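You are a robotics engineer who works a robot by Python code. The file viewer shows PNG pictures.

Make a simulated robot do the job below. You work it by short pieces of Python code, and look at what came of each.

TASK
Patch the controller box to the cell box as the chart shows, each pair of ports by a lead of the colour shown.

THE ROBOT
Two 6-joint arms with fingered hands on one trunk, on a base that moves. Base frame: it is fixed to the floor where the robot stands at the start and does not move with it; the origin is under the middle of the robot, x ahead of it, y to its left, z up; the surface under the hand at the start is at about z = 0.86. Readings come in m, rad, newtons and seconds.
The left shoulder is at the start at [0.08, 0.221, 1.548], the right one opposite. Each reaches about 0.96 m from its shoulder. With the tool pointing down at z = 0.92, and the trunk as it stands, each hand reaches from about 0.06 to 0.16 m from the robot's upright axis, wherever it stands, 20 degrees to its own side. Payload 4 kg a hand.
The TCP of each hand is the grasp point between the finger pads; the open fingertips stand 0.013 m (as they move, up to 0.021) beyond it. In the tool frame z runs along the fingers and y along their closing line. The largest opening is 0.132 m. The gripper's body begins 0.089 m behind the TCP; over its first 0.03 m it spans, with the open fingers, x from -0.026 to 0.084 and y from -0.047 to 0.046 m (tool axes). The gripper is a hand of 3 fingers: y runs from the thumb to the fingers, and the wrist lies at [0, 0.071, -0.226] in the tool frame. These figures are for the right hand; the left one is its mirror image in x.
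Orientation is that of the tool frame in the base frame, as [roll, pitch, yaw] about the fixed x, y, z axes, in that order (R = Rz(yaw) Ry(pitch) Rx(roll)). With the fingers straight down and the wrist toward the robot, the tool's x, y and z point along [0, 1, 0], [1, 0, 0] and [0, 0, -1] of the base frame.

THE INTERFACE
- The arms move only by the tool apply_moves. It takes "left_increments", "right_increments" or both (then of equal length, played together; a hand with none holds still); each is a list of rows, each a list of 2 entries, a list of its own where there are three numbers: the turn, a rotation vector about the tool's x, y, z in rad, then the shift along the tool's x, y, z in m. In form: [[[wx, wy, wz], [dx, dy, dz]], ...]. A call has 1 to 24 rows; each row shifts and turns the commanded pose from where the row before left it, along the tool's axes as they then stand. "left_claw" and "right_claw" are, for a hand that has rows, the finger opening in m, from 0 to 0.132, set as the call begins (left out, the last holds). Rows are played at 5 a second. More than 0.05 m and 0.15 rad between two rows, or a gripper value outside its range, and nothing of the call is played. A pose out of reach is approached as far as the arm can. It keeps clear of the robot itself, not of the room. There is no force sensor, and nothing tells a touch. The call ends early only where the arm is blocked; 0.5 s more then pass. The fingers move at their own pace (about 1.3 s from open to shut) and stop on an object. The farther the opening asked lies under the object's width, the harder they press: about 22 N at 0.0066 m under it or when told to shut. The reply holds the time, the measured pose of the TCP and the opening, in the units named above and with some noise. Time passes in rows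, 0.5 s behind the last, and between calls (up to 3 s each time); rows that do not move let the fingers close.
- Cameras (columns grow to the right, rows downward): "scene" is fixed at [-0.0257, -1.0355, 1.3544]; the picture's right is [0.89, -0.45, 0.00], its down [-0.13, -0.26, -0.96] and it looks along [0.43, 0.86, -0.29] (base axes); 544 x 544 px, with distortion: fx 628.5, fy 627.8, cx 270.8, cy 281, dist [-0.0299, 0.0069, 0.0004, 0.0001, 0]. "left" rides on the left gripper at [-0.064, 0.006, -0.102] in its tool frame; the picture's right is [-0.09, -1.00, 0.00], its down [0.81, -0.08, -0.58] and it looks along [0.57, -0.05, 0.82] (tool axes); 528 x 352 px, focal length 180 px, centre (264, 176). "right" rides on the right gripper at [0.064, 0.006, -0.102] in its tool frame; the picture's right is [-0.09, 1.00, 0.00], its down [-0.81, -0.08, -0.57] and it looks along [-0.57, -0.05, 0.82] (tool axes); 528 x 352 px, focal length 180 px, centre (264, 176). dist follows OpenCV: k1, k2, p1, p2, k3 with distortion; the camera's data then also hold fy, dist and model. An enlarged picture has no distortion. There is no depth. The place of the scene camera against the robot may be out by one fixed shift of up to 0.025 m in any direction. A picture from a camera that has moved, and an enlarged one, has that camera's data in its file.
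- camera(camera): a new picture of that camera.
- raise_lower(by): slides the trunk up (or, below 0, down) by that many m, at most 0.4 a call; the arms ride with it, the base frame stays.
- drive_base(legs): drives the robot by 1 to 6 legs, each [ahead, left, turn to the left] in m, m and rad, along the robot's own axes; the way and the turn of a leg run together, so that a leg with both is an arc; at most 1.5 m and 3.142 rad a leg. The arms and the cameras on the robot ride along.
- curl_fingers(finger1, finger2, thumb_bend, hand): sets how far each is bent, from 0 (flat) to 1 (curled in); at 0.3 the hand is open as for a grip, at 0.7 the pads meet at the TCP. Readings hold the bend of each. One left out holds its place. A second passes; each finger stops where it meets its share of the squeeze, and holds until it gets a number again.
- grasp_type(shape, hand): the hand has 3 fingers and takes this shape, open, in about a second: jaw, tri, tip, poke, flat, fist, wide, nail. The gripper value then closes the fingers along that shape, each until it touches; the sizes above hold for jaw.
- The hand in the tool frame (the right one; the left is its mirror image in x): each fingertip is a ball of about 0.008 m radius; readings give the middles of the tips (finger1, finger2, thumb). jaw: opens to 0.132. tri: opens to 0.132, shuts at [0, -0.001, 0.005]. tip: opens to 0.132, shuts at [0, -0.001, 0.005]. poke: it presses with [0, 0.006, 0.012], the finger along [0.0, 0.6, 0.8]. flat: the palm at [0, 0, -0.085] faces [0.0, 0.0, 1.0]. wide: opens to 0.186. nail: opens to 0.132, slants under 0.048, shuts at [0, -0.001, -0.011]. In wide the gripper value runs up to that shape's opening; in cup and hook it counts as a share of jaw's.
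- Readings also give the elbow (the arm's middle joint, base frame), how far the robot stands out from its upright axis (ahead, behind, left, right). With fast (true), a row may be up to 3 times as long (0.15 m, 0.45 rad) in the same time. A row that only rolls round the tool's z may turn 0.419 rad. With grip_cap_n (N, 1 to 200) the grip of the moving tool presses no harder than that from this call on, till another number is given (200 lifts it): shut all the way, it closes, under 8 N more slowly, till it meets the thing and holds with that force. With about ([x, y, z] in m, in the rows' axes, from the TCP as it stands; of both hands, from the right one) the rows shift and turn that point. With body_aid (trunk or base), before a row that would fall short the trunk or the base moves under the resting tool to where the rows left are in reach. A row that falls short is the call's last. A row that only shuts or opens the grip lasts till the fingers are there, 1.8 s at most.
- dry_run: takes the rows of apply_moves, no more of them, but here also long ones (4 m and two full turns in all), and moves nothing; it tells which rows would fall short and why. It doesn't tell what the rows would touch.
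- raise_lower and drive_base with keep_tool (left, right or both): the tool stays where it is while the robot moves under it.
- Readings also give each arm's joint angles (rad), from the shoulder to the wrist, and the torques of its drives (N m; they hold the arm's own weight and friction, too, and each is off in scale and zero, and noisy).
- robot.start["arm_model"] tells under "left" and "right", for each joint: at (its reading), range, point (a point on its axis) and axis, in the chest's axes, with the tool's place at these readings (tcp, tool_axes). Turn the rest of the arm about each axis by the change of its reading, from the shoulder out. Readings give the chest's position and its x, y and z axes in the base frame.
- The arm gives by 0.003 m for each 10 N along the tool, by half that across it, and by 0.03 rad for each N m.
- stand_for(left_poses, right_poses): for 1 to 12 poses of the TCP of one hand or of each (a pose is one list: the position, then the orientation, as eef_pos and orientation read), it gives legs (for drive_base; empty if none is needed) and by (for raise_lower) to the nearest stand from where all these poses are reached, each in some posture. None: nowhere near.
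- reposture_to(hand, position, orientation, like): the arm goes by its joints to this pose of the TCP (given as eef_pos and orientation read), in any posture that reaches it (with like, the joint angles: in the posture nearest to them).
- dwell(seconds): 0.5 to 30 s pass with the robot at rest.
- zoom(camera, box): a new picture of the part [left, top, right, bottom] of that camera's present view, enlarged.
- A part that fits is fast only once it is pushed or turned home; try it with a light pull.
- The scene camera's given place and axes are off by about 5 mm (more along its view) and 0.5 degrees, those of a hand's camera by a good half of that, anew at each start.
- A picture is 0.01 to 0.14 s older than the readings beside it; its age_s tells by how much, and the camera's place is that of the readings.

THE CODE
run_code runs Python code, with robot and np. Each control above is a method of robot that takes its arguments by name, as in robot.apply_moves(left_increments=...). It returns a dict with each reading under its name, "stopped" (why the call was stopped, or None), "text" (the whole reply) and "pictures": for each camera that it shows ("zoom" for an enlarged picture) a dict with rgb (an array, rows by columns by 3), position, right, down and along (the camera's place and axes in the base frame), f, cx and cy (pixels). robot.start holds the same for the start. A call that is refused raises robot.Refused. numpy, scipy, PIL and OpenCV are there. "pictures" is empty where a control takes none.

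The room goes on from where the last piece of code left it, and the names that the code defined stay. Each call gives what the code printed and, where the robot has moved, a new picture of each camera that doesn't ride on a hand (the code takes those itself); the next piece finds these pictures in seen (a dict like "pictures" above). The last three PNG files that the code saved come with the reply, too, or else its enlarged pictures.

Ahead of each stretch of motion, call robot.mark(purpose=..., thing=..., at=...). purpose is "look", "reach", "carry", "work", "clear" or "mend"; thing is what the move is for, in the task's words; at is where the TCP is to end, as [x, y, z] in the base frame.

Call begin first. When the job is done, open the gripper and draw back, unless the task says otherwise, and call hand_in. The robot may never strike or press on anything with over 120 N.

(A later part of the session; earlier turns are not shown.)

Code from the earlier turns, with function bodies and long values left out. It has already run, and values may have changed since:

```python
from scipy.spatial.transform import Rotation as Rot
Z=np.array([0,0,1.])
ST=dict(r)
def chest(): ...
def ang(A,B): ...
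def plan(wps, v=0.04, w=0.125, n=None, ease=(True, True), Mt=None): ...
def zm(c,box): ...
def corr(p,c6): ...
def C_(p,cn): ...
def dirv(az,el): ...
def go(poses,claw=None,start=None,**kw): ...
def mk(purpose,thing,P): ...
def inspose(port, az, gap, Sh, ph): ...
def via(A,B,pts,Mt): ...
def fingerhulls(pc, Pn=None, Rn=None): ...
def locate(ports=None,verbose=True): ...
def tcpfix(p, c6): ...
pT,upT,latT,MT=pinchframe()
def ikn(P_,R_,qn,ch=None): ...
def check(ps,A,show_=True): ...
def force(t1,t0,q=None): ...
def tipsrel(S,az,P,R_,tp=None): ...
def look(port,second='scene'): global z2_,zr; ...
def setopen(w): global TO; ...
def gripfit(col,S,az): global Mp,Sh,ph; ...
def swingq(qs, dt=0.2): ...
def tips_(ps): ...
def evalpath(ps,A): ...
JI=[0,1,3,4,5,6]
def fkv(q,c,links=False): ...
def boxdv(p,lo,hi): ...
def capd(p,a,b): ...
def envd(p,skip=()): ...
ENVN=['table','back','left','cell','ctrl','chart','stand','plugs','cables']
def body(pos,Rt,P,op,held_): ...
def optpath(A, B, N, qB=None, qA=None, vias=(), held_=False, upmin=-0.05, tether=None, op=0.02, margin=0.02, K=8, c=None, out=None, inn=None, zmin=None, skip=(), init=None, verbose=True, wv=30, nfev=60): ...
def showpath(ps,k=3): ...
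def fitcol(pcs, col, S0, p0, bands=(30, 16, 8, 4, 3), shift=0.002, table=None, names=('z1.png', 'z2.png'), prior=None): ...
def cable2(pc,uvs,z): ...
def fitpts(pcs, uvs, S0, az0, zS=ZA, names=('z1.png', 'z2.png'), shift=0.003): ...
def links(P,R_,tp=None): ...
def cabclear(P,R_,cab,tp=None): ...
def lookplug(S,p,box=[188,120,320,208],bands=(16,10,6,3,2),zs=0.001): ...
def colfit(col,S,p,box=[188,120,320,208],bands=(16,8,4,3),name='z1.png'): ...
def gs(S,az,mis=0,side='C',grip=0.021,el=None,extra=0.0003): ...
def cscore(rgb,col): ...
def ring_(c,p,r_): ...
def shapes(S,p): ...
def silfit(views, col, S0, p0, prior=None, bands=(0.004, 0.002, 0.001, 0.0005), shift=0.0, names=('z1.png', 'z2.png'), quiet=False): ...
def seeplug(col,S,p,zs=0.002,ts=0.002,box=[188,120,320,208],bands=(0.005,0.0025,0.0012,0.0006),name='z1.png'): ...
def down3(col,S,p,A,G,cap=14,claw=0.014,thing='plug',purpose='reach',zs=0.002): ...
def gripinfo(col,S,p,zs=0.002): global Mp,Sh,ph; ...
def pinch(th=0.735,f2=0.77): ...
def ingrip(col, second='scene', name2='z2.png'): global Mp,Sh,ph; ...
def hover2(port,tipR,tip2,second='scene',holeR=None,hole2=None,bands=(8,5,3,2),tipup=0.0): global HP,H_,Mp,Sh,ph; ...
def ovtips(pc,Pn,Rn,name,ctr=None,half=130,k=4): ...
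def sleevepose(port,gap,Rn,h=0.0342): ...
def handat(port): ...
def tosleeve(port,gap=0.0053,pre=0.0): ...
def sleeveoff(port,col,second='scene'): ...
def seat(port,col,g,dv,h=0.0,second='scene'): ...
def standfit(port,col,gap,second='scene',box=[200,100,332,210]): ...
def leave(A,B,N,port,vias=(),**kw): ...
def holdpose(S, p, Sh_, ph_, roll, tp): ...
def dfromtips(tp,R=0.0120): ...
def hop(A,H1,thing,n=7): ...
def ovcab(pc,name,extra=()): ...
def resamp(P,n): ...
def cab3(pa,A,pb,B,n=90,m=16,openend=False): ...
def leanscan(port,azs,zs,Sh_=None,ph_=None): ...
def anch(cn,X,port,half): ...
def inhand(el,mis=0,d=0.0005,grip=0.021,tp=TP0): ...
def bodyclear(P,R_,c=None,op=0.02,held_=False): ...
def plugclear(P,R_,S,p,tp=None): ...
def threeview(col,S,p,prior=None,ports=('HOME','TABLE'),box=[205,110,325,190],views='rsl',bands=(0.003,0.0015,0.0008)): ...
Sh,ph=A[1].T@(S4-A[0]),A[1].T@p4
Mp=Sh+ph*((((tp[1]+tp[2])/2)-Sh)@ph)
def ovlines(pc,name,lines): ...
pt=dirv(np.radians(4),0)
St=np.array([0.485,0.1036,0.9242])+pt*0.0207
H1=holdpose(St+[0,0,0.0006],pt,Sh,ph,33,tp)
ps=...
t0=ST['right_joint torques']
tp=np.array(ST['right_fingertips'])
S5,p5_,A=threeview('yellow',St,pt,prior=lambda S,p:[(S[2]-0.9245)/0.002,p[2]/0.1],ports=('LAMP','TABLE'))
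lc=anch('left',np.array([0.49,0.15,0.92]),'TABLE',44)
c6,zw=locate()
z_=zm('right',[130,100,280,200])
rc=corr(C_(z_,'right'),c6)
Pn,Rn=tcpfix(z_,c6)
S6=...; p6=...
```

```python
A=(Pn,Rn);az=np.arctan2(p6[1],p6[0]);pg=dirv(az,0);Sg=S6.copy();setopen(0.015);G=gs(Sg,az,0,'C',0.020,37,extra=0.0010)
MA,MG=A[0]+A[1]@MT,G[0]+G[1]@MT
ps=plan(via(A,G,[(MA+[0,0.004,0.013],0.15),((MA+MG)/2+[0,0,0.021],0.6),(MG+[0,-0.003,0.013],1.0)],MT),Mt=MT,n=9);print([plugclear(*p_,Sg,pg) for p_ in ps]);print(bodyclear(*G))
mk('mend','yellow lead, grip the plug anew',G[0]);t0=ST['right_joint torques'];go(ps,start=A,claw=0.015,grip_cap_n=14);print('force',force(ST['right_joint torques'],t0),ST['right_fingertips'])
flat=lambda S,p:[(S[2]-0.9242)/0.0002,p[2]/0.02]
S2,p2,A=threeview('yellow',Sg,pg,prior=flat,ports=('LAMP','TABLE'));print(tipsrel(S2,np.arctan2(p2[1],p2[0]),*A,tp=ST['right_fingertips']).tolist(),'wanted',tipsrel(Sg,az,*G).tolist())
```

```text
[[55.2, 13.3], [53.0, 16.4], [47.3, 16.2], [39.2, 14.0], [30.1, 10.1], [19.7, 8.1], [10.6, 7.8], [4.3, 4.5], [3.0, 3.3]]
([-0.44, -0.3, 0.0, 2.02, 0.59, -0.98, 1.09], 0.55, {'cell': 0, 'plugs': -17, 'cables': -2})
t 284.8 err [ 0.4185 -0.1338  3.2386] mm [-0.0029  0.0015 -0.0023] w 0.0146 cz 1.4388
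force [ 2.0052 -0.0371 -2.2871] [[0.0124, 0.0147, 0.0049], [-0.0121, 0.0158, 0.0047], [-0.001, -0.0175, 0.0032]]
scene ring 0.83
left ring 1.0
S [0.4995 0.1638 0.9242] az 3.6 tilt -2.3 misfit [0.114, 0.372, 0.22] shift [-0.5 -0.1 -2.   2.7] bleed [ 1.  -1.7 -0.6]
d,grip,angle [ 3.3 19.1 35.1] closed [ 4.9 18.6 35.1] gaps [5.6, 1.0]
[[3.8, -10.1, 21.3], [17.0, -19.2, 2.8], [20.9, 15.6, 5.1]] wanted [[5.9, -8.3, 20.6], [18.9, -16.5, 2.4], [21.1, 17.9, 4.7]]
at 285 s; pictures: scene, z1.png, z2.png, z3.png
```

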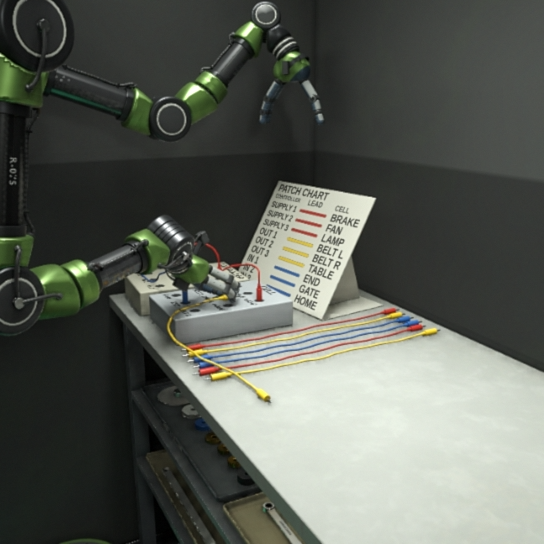

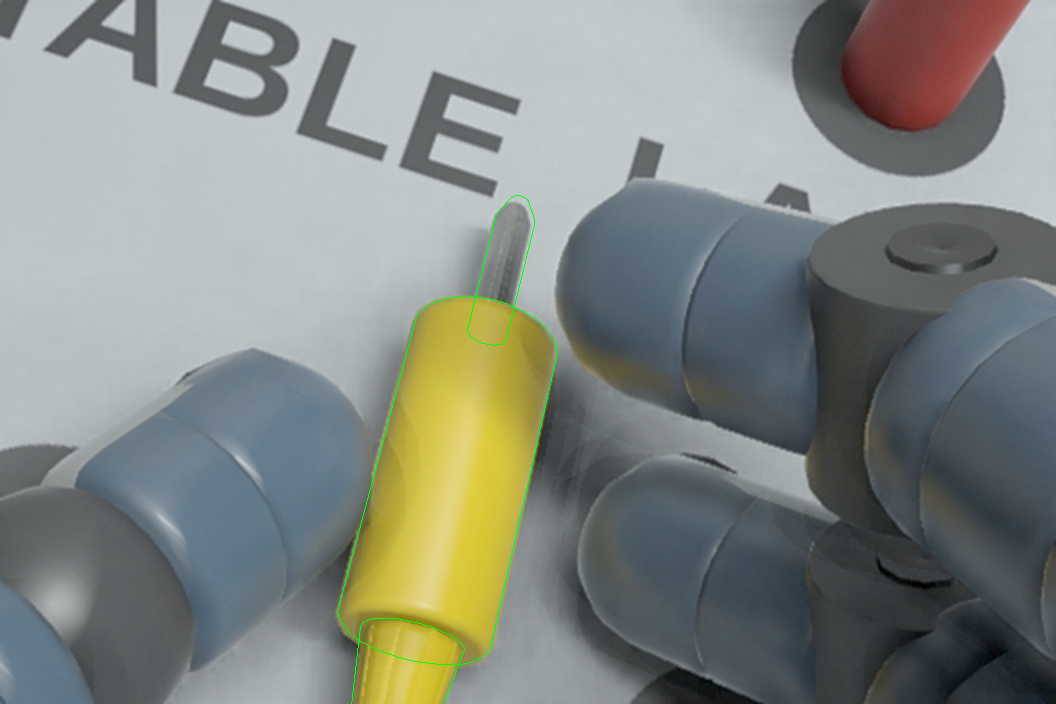

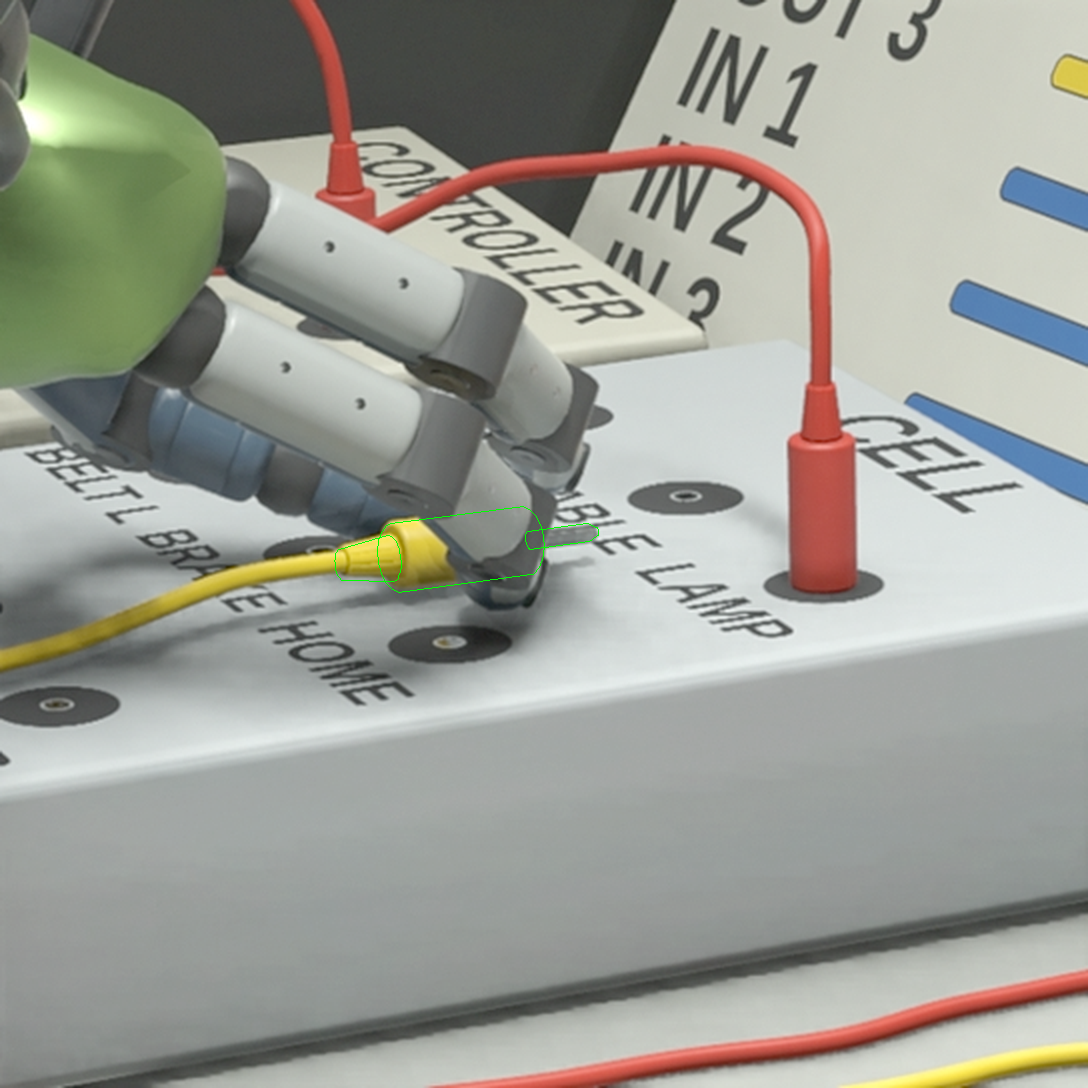

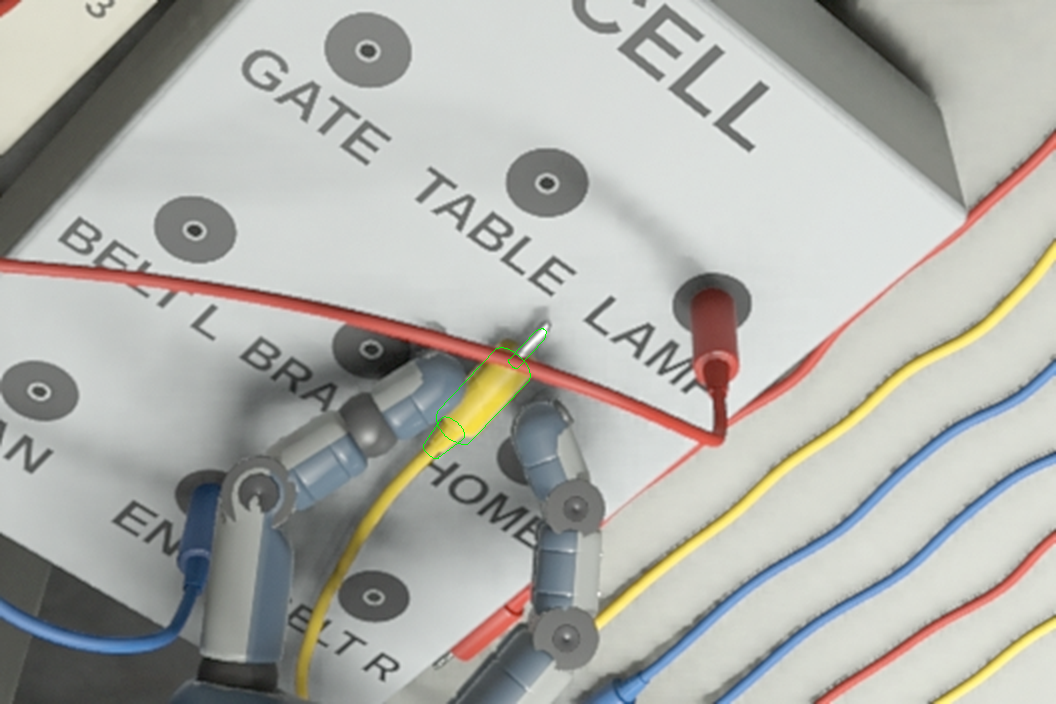

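```python
pinch(th=0.705);tp=np.array(ST['right_fingertips']);print(tp.tolist(),'tip distance %.1f'%(np.linalg.norm(tp[1]-tp[2])*1e3),'d from tips %.1f'%(dfromtips(tp)*1e3),force(ST['right_joint torques'],t0))
S4,p4,A=threeview('yellow',S2+[0,-0.001,0],p2,prior=lambda S,p:[(S[2]-0.9242)/0.0005,p[2]/0.05],ports=('LAMP','TABLE'));print(tipsrel(S4,np.arctan2(p4[1],p4[0]),*A,tp=ST['right_fingertips']).tolist())
Sh,ph=A[1].T@(S4-A[0]),A[1].T@p4;Mp=Sh+ph*((((tp[1]+tp[2])/2)-Sh)@ph)
```

```text
t 286.4 [0.62, 0.68, 0.72]
[[0.0116, 0.0211, 0.005], [-0.0124, 0.0124, 0.0037], [-0.0004, -0.008, 0.003]] tip distance 23.7 d from tips 2.0 [ 1.527  -0.4131 -2.7123]
scene ring 0.83
left ring 1.0
S [0.4997 0.1589 0.9245] az 2.0 tilt -2.8 misfit [0.126, 0.091, 0.325] shift [-0.4 -0.5 -3.3  3.2] bleed [ 1.   0.3 -1. ]
d,grip,angle [ 3.9 18.8 34.9] closed [ 3.8 18.7 34.9] gaps [-1.8, -2.2]
[[2.1, -11.5, 21.8], [18.6, -11.8, 2.3], [18.6, 11.3, 7.5]]
at 287 s; pictures: scene, z1.png, z2.png, z3.png
```

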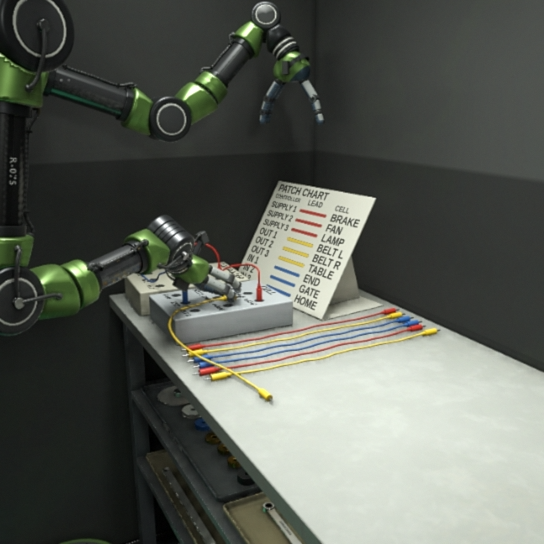

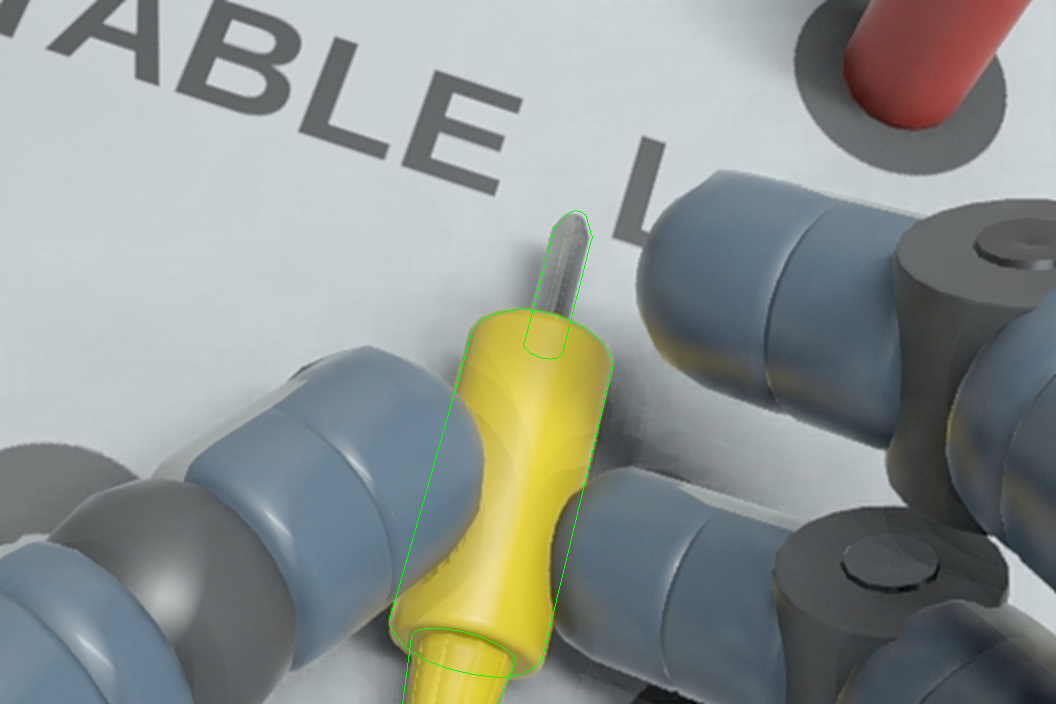

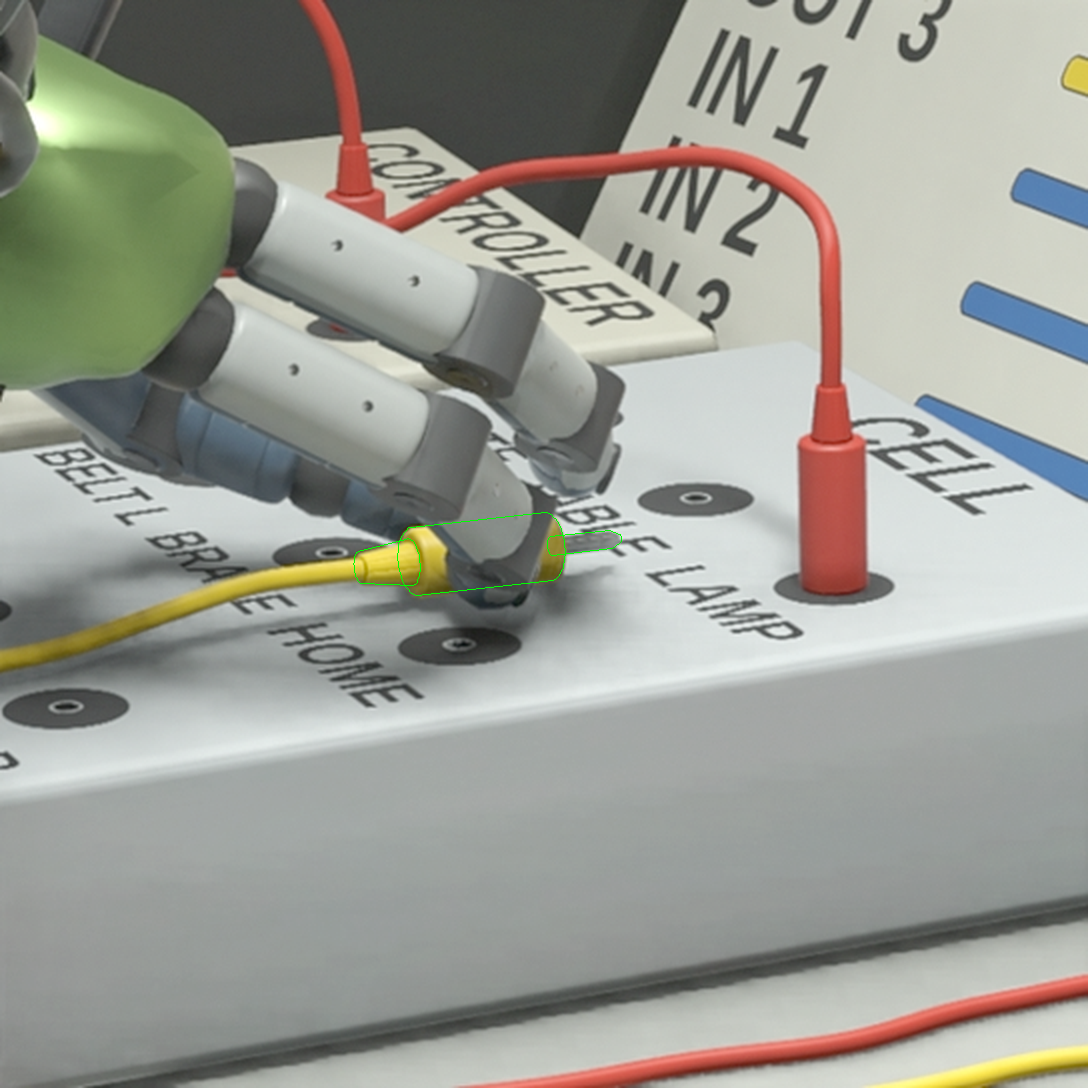

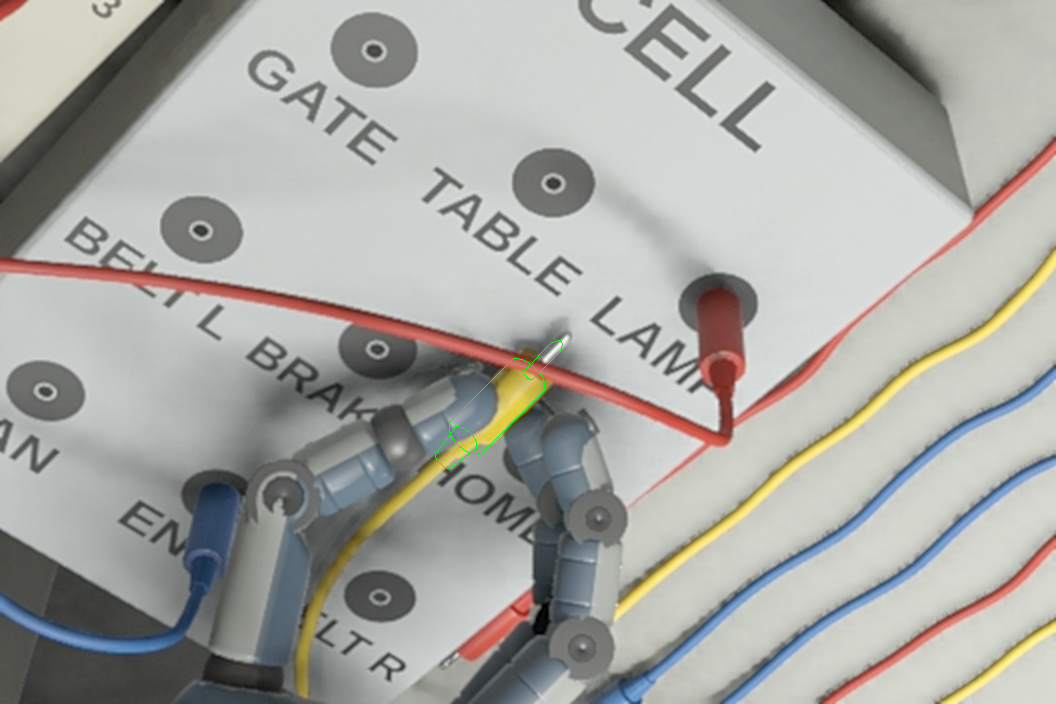

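```python
M0=A[0]+A[1]@Mp;print(M0);dM=np.array([0.483,0.1040,M0[2]])-M0;R1=Rot.from_rotvec(Z*np.radians(2)).as_matrix()@A[1];H1=(M0+dM-R1@Mp,R1)
mk('mend','yellow lead, slide the plug to the box edge for a deeper grip',H1[0]);t0=ST['right_joint torques'];go(plan([A,H1],Mt=Mp,n=7),start=A);tp=np.array(ST['right_fingertips']);print(tp.tolist(),'tip distance %.1f'%(np.linalg.norm(tp[1]-tp[2])*1e3),force(ST['right_joint torques'],t0))
S5,p5_,A=threeview('yellow',H1[0]+R1@Sh,R1@ph,prior=lambda S,p:[(S[2]-0.9245)/0.002,p[2]/0.1],ports=('LAMP','TABLE'));print('grip point',S5-p5_*0.019,tipsrel(S5,np.arctan2(p5_[1],p5_[0]),*A,tp=tp).tolist())
```

```text
[0.4809 0.1582 0.9254]
t 288.7 err [ 0.3057 -1.033   0.7436] mm [ 0.0057 -0.0047 -0.0052] w 0.0196 cz 1.4388
[[0.0116, 0.0211, 0.005], [-0.0116, 0.0096, 0.0033], [0.0, -0.012, 0.0056]] tip distance 24.6 [-1.2121 -0.6027  0.2774]
scene ring 0.83
left ring 1.0
S [0.5014 0.1053 0.9254] az 1.1 tilt -0.5 misfit [0.094, 0.116, 0.156] shift [ 0.1  0.8 -0.5 -0.6] bleed [ 0.   0.4 -0.5]
d,grip,angle [ 1.5 17.8 37.5] closed [ 2.7 17.8 37.5] gaps [-3.3, -0.8]
grip point [0.4824 0.1049 0.9256] [[1.0, -12.2, 19.7], [18.2, -10.4, 0.4], [17.5, 14.0, 3.4]]
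at 290 s; pictures: scene, z1.png, z2.png, z3.png
```

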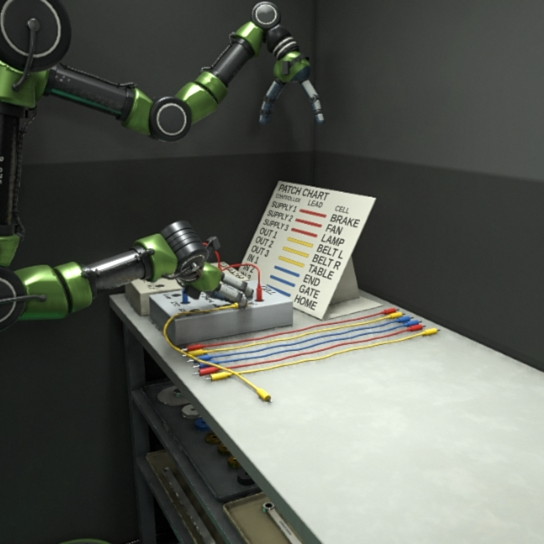

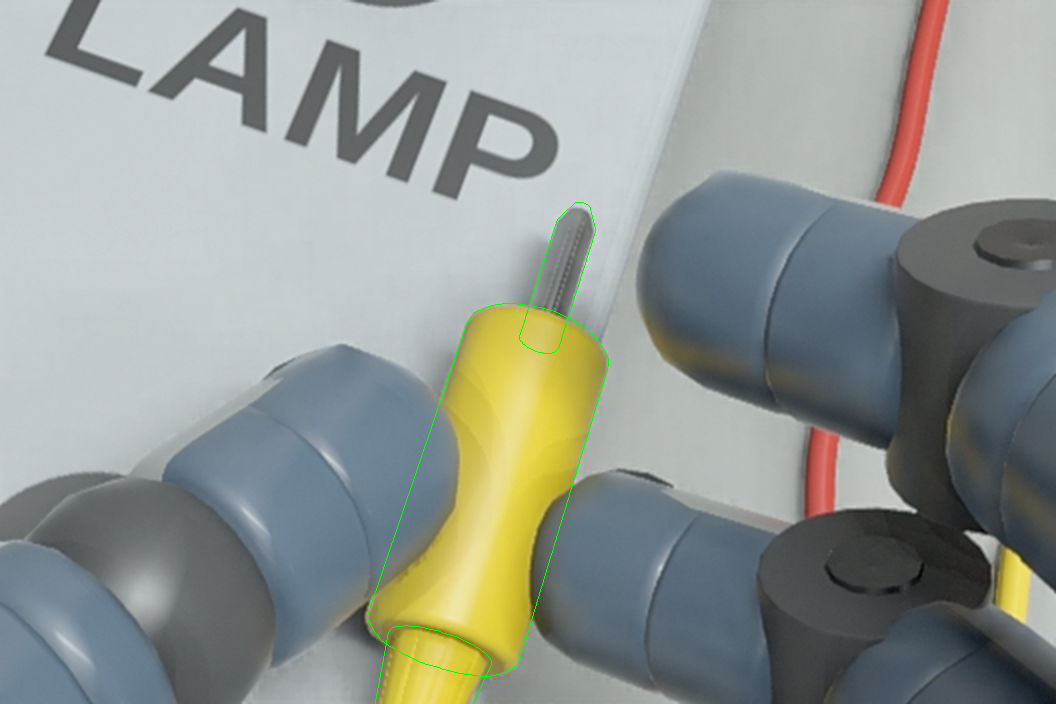

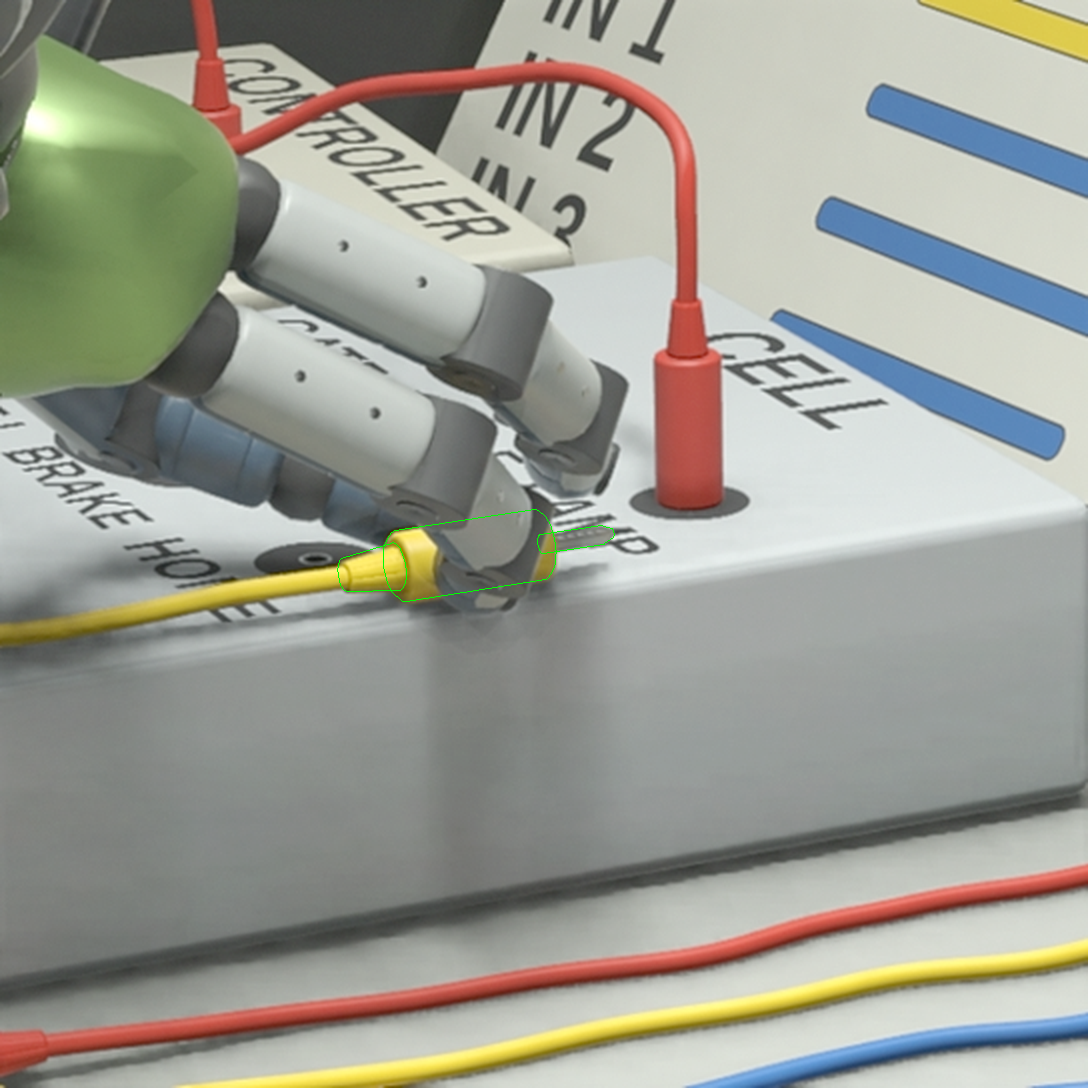

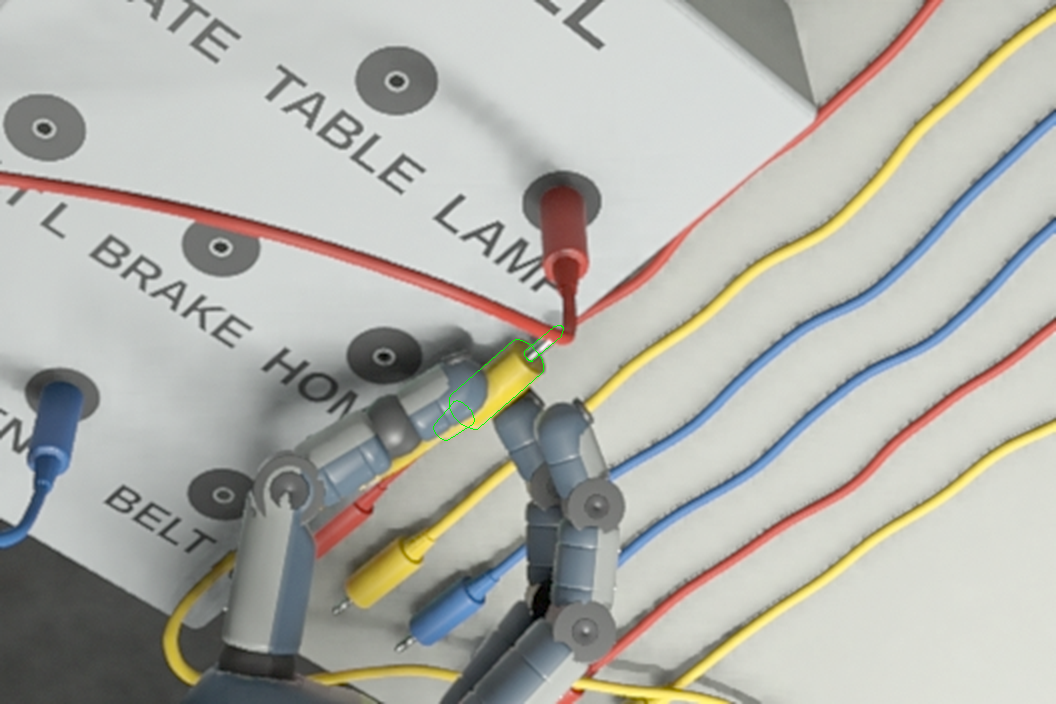

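```python
pt=dirv(np.radians(2),0);St=np.array([S5[0],0.1035+0.0007,0.9242]);TP0=np.array([[0.0121,0.021,0.0052],[-0.0121,0.0124,0.0035],[0,-0.0085,0.0036]])
a,b=inhand(37,0,d=0.0003,tp=TP0);G=holdpose(St,pt,a,b,23,TP0);setopen(0.016);ps=plan([A,G],Mt=TP0[2],n=4)
print([plugclear(*p_,np.r_[S5[:2],0.9242],dirv(np.radians(1),0)) for p_ in ps],tipsrel(St,np.radians(2),*G).tolist(),tipsrel(St,np.radians(2),*G,tp=TP0).tolist())
mk('mend','yellow lead, deeper grip on the plug',G[0]);t0=ST['right_joint torques'];go(ps,start=A,claw=0.016,grip_cap_n=14);print('force',force(ST['right_joint torques'],t0),ST['right_fingertips'])
S2,p2,A=threeview('yellow',S5,p5_,prior=lambda S,p:[(S[2]-0.9242)/0.0005,p[2]/0.1],ports=('LAMP','TABLE'));print(tipsrel(S2,np.arctan2(p2[1],p2[0]),*A,tp=ST['right_fingertips']).tolist())
```

```text
[[3.1, 3.4], [2.7, 3.6], [2.5, 3.7], [2.5, 3.7]] [[6.2, -9.1, 15.1], [18.6, -14.2, -4.6], [23.1, 19.9, 4.5]] [[4.5, -13.5, 15.4], [21.0, -10.3, -4.1], [21.0, 11.9, 5.4]]
t 290.9 err [-2.1408 -0.5891  1.7001] mm [-0.0038 -0.0062  0.0053] w 0.0125 cz 1.4388
force [-1.5399 -0.2817  2.7742] [[0.0114, 0.0167, 0.0051], [-0.0117, 0.0132, 0.0042], [-0.0001, -0.0123, 0.0029]]
scene ring 0.85
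left ring 1.0
S [0.5    0.1058 0.9243] az 0.8 tilt 0.5 misfit [0.081, 0.507, 0.103] shift [ 1.5 -1.4 -0.7  0.7] bleed [ 0.4 -3.4 -0.2]
d,grip,angle [-0.1 20.4 37.8] closed [ 0.4 20.  37.8] gaps [-0.4, -0.7]
[[5.0, -10.7, 14.1], [18.7, -12.5, -4.8], [22.2, 13.7, 4.7]]
at 291 s; pictures: scene, z1.png, z2.png, z3.png
```

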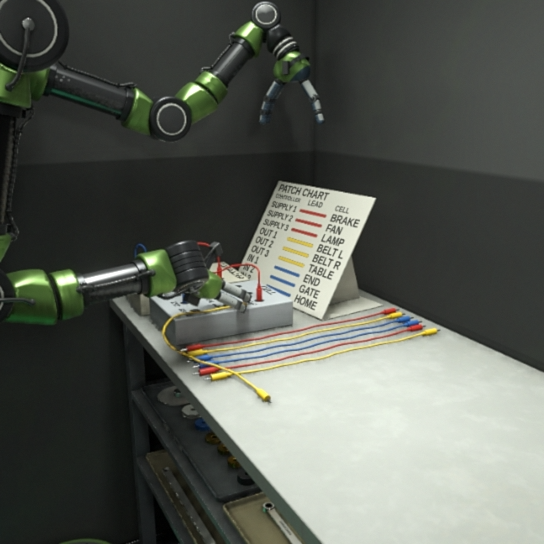

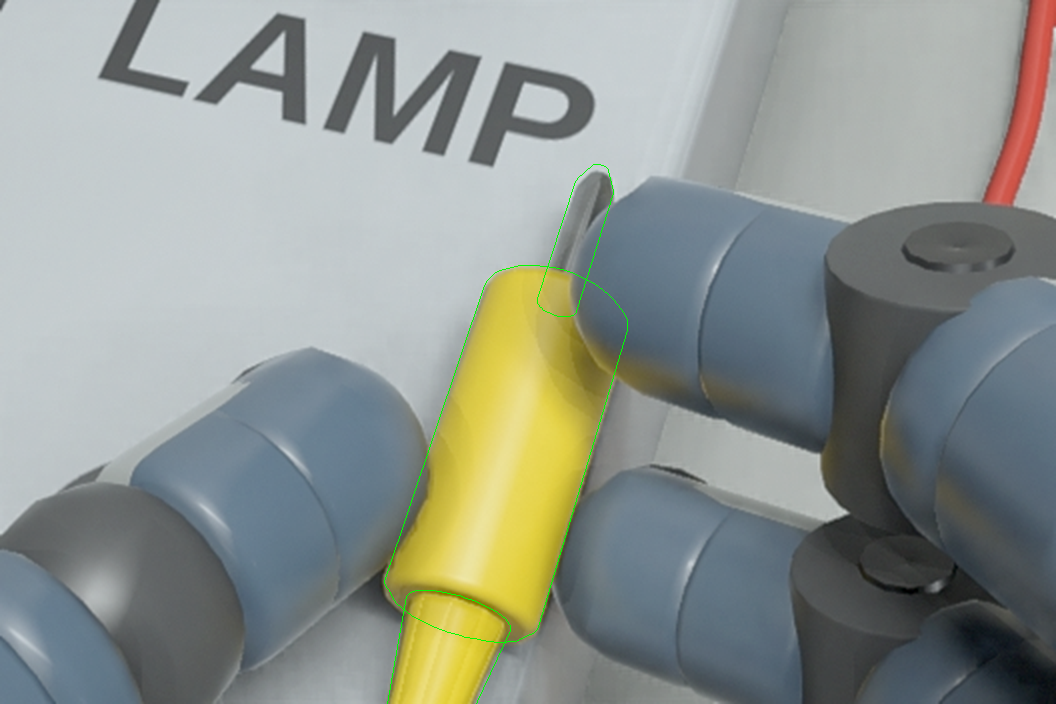

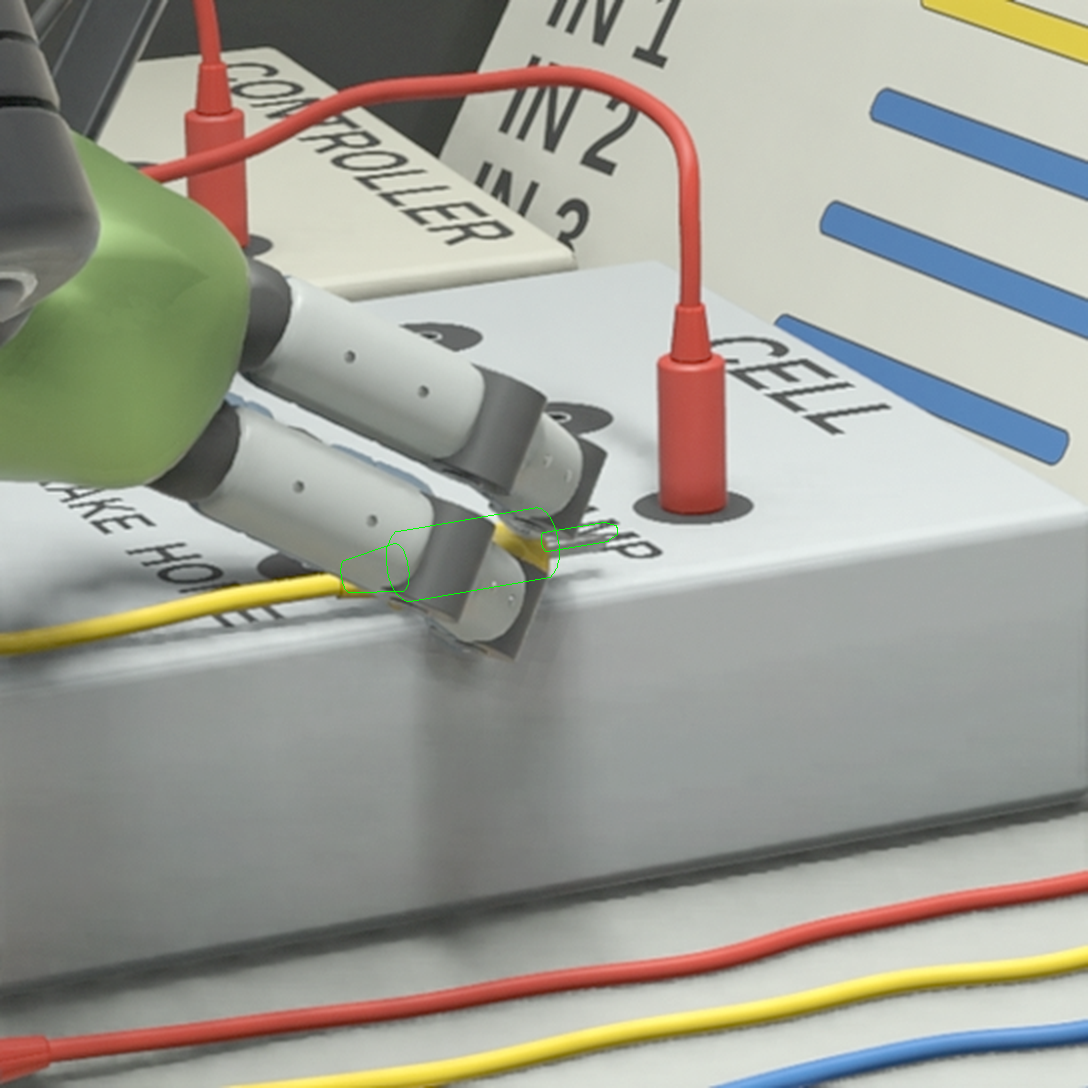

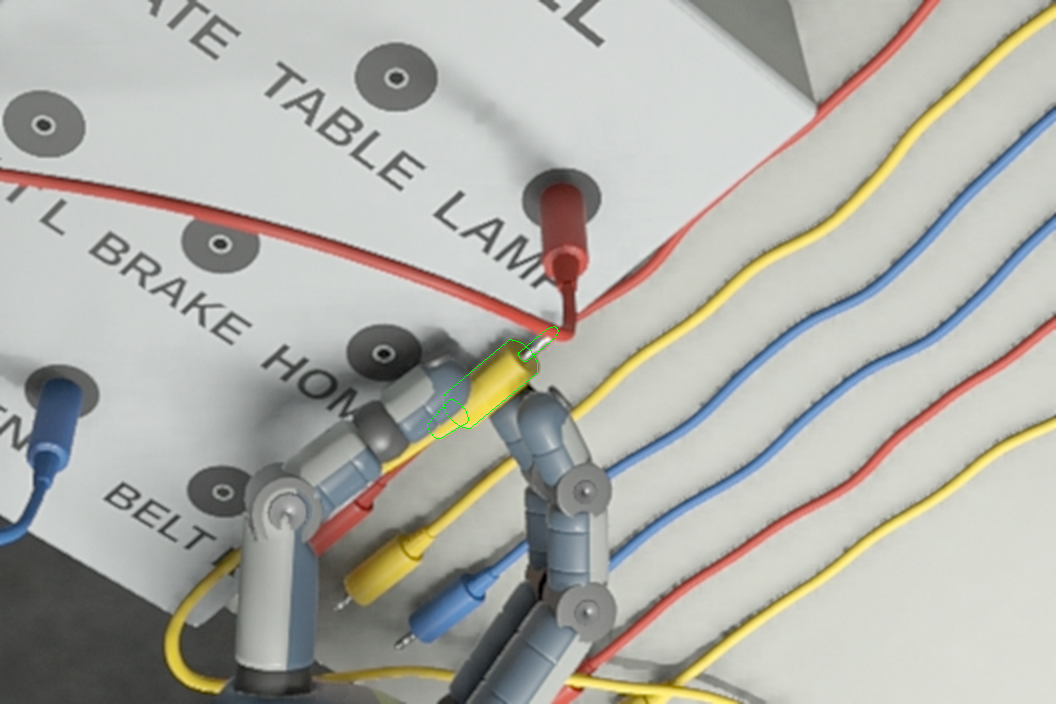

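```python
pinch(th=0.725);tp=np.array(ST['right_fingertips']);print(tp.tolist(),'tip distance %.1f'%(np.linalg.norm(tp[1]-tp[2])*1e3),force(ST['right_joint torques'],t0))
S4,p4,A=threeview('yellow',S2,p2,prior=lambda S,p:[(S[2]-0.9242)/0.0007,p[2]/0.1],ports=('LAMP','TABLE'),views='rl');print(tipsrel(S4,np.arctan2(p4[1],p4[0]),*A,tp=tp).tolist())
Sh,ph=A[1].T@(S4-A[0]),A[1].T@p4;Mp=Sh+ph*((((tp[1]+tp[2])/2)-Sh)@ph);print(Sh,ph)
for lz in(-25,-35):
    B=inspose('BELT L',lz,0.016,Sh,ph);B=(B[0]+[-0.005,-0.005,0],B[1]);print(lz,bodyclear(*B,held_=True),'turn %.0f'%np.degrees(ang(A[1],B[1])))
    ps,inf=optpath(A,B,22,held_=True,upmin=-0.06,out=(Z,0.015),inn=((0.3,0.4,-1),0.02),margin=0.015);print(np.round(inf['sw'][0,::2,1],3));print(np.round([p+R_@Mp for p,R_ in ps][::2],3))
```

```text
t 291.8 [0.62, 0.69, 0.7]
[[0.0124, 0.0209, 0.0063], [-0.012, 0.0103, 0.0034], [-0.0006, -0.0101, 0.0053]] tip distance 23.4 [-0.0608  1.7121  2.6274]
left ring 1.0
S [0.5002 0.1037 0.9243] az -5.6 tilt 0.7 misfit [0.072, 0.142] shift [-1.2  1. ] bleed [ 0.4 -0.1]
d,grip,angle [-0.6 20.6 41. ] closed [ 0.7 20.3 41. ] gaps [-3.1, -2.4]
[[1.1, -12.0, 14.7], [19.7, -9.8, -4.4], [21.5, 12.2, 3.4]]
[0.0038 0.0101 0.0193] [0.4952 0.4313 0.7543]
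-25 ([-0.27, 0.39, 0.0, 1.3, 1.28, -1.68, 2.2], 0.33, {'cell': 15, 'plugs': 32, 'cables': 2}) turn 91
{'cost': 4.59, 'pen': {'len': 0.08, 'rot': 0.16, 'q': 0.07, 'acc': 0.73, 'qacc': 0.35, 'clear': 3.11, 'out': 0.02, 'up': 0.04}, 'clear': {'cell': 0.01, 'plugs': 0.001, 'cables': 0.004}, 'wmax': 0.139, 'vmax': 0.041, 'upmin': -0.068, 'end': [0.203, -0.062]}
[-0.002 -0.012 -0.024 -0.035 -0.037 -0.052 -0.059 -0.062 -0.067 -0.06  -0.061]
[[0.481 0.105 0.931]
 [0.498 0.094 0.951]
 [0.529 0.084 0.956]
 [0.567 0.092 0.961]
 [0.595 0.12  0.959]
 [0.551 0.155 0.957]
 [0.476 0.165 0.964]
 [0.44  0.164 0.973]
 [0.442 0.198 0.982]
 [0.455 0.234 0.988]
 [0.464 0.247 0.973]]
-35 ([-0.25, 0.29, 0.0, 1.44, 1.26, -1.54, 2.29], 0.46, {'cell': 15, 'plugs': 34, 'cables': 2}) turn 91
{'cost': 4.91, 'pen': {'len': 0.11, 'rot': 0.16, 'q': 0.14, 'acc': 1.12, 'qacc': 1.26, 'wstep': 0.1, 'clear': 1.9, 'out': 0.04, 'up': 0.08}, 'clear': {'cell': 0.005, 'plugs': 0.004, 'cables': -0.004}, 'wmax': 0.142, 'vmax': 0.046, 'upmin': -0.069, 'end': [0.202, -0.061]}
[-0.003  0.01   0.015  0.03  -0.021 -0.059 -0.064 -0.057 -0.068 -0.067 -0.061]
[[0.48  0.106 0.929]
 [0.488 0.104 0.942]
 [0.487 0.099 0.952]
 [0.495 0.1   0.947]
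 [0.565 0.138 0.937]
 [0.611 0.179 0.956]
 [0.597 0.183 0.999]
 [0.538 0.169 1.042]
 [0.496 0.187 1.043]
 [0.471 0.221 1.015]
 [0.463 0.244 0.976]]
at 292 s; pictures: scene, z1.png, z2.png
```

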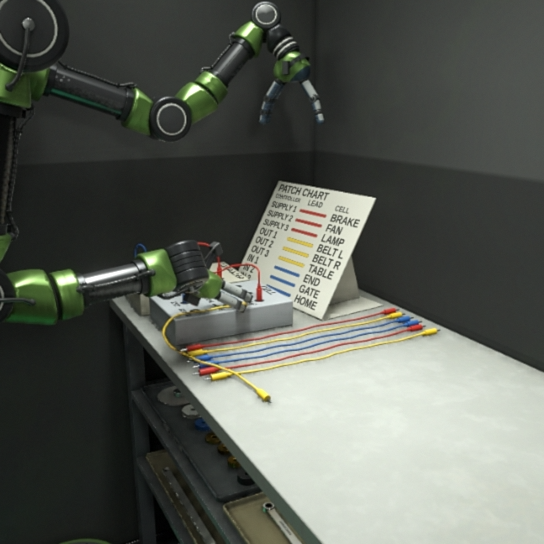

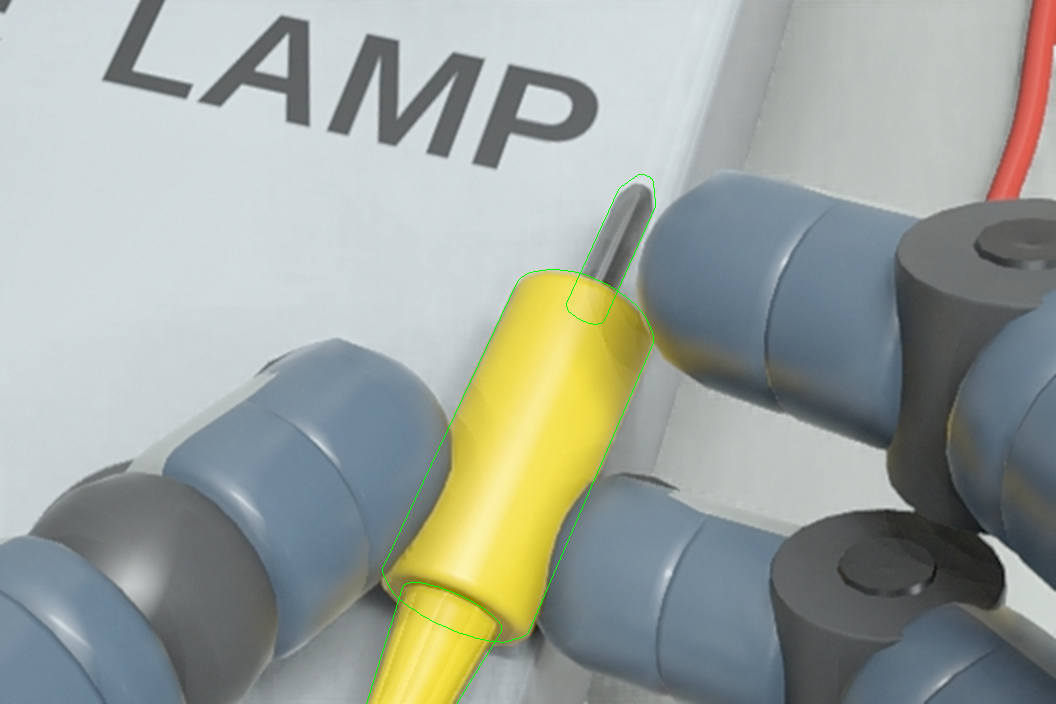

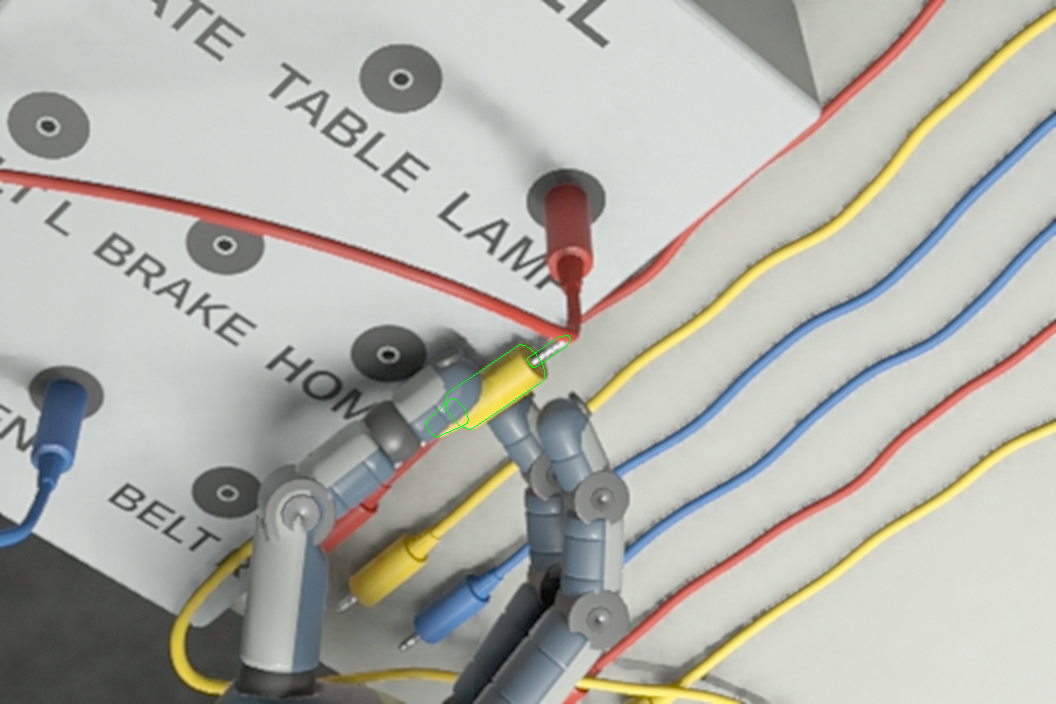

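```python
def seed(A,B,pts,Mt,n=30,c=None):
    pp=plan(via(A,B,pts,Mt),Mt=Mt,n=n);q=np.array(ST['right_joint angles']);Q=[]
    for P_,R_ in [A]+pp:
        qn=ikn(P_,R_,q,c)
        if qn is not None: q=qn
        Q.append(q)
    return np.array(Q)
def pathclear(inf,held_=True,c=None,op=0.02):
    c=c or chest();pe,Re,Pe=fkv(inf['Q'][:,JI],c,True);b,rad=body(pe,Re,Pe,op,held_);D=(envd(b)-rad[:,None]).min(1)
    for j,n in enumerate(ENVN):
        if D[:,j].min()<0.03: print(n,np.round(D[:,j]*1e3).astype(int).clip(-99,99).tolist())
B=inspose('BELT L',-35,0.016,Sh,ph);B=(B[0]+[-0.005,-0.005,0],B[1])
Q0=seed(A,B,[([0.478,0.105,0.96],0.1),([0.468,0.135,1.02],0.5),([0.46,0.2,1.03],0.9),([0.458,0.235,1.0],1.0)],Mp)
ps,inf=optpath(A,B,20,held_=True,upmin=-0.10,out=(Z,0.015),inn=((0.3,0.4,-1),0.02),margin=0.015,init=Q0);print(np.round(inf['sw'][0,::2,1],3));print(np.round([p+R_@Mp for p,R_ in ps][::2],3));pathclear(inf)
```

```text
{'cost': 0.21, 'pen': {'rot': 0.07, 'q': 0.04, 'acc': 0.03, 'qacc': 0.05}, 'clear': {'cell': 0.007, 'plugs': 0.029, 'cables': 0.013}, 'wmax': 0.101, 'vmax': 0.013, 'upmin': -0.041, 'end': [0.117, -0.038]}
[-0.    -0.002 -0.005 -0.012 -0.02  -0.029 -0.036 -0.041 -0.041 -0.038]
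[[0.48  0.106 0.928]
 [0.479 0.108 0.944]
 [0.478 0.121 0.958]
 [0.474 0.14  0.972]
 [0.47  0.164 0.983]
 [0.465 0.187 0.992]
 [0.46  0.21  0.998]
 [0.458 0.228 0.996]
 [0.459 0.24  0.988]
 [0.463 0.246 0.973]]
cell [1, 3, 7, 12, 16, 22, 29, 35, 40, 44, 46, 48, 50, 50, 49, 45, 41, 35, 28, 20, 16]
plugs [35, 36, 36, 35, 32, 30, 29, 29, 30, 35, 42, 46, 44, 41, 40, 41, 43, 43, 42, 37, 34]
cables [50, 49, 46, 43, 39, 35, 33, 35, 41, 43, 44, 41, 35, 30, 26, 22, 20, 16, 13, 7, 2]
at 292 s; pictures: none, as the robot has not moved
```

```python
if check(ps,A):
    mk('carry','yellow lead, plug to BELT L',B[0]);go(ps,start=A);print(ST['right_fingertips']);look('BELT L')
```

```text
right 20 rows; far: [] min margin 0.46 max step 0.11 end q [-0.25  0.29  0.    1.44  1.26 -1.54  2.29]
right clear {'table': (0.055, 0, 1), 'back': (0.298, 19, 10), 'left': (0.241, 19, 2), 'cell': (0.005, 0, 1), 'ctrl': (0.055, 19, 2), 'chart': (0.142, 19, 8)}
every row is in reach
t 296.3 err [-1.7431 -0.6059  2.4996] mm [ 0.0063 -0.006   0.0026] w 0.019 cz 1.4371
[[0.0124, 0.0209, 0.0063], [-0.0116, 0.0108, 0.0021], [-0.0006, -0.0101, 0.0053]]
crop origin (384, 408)
at 296 s; pictures: scene, z1.png, z2.png
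```

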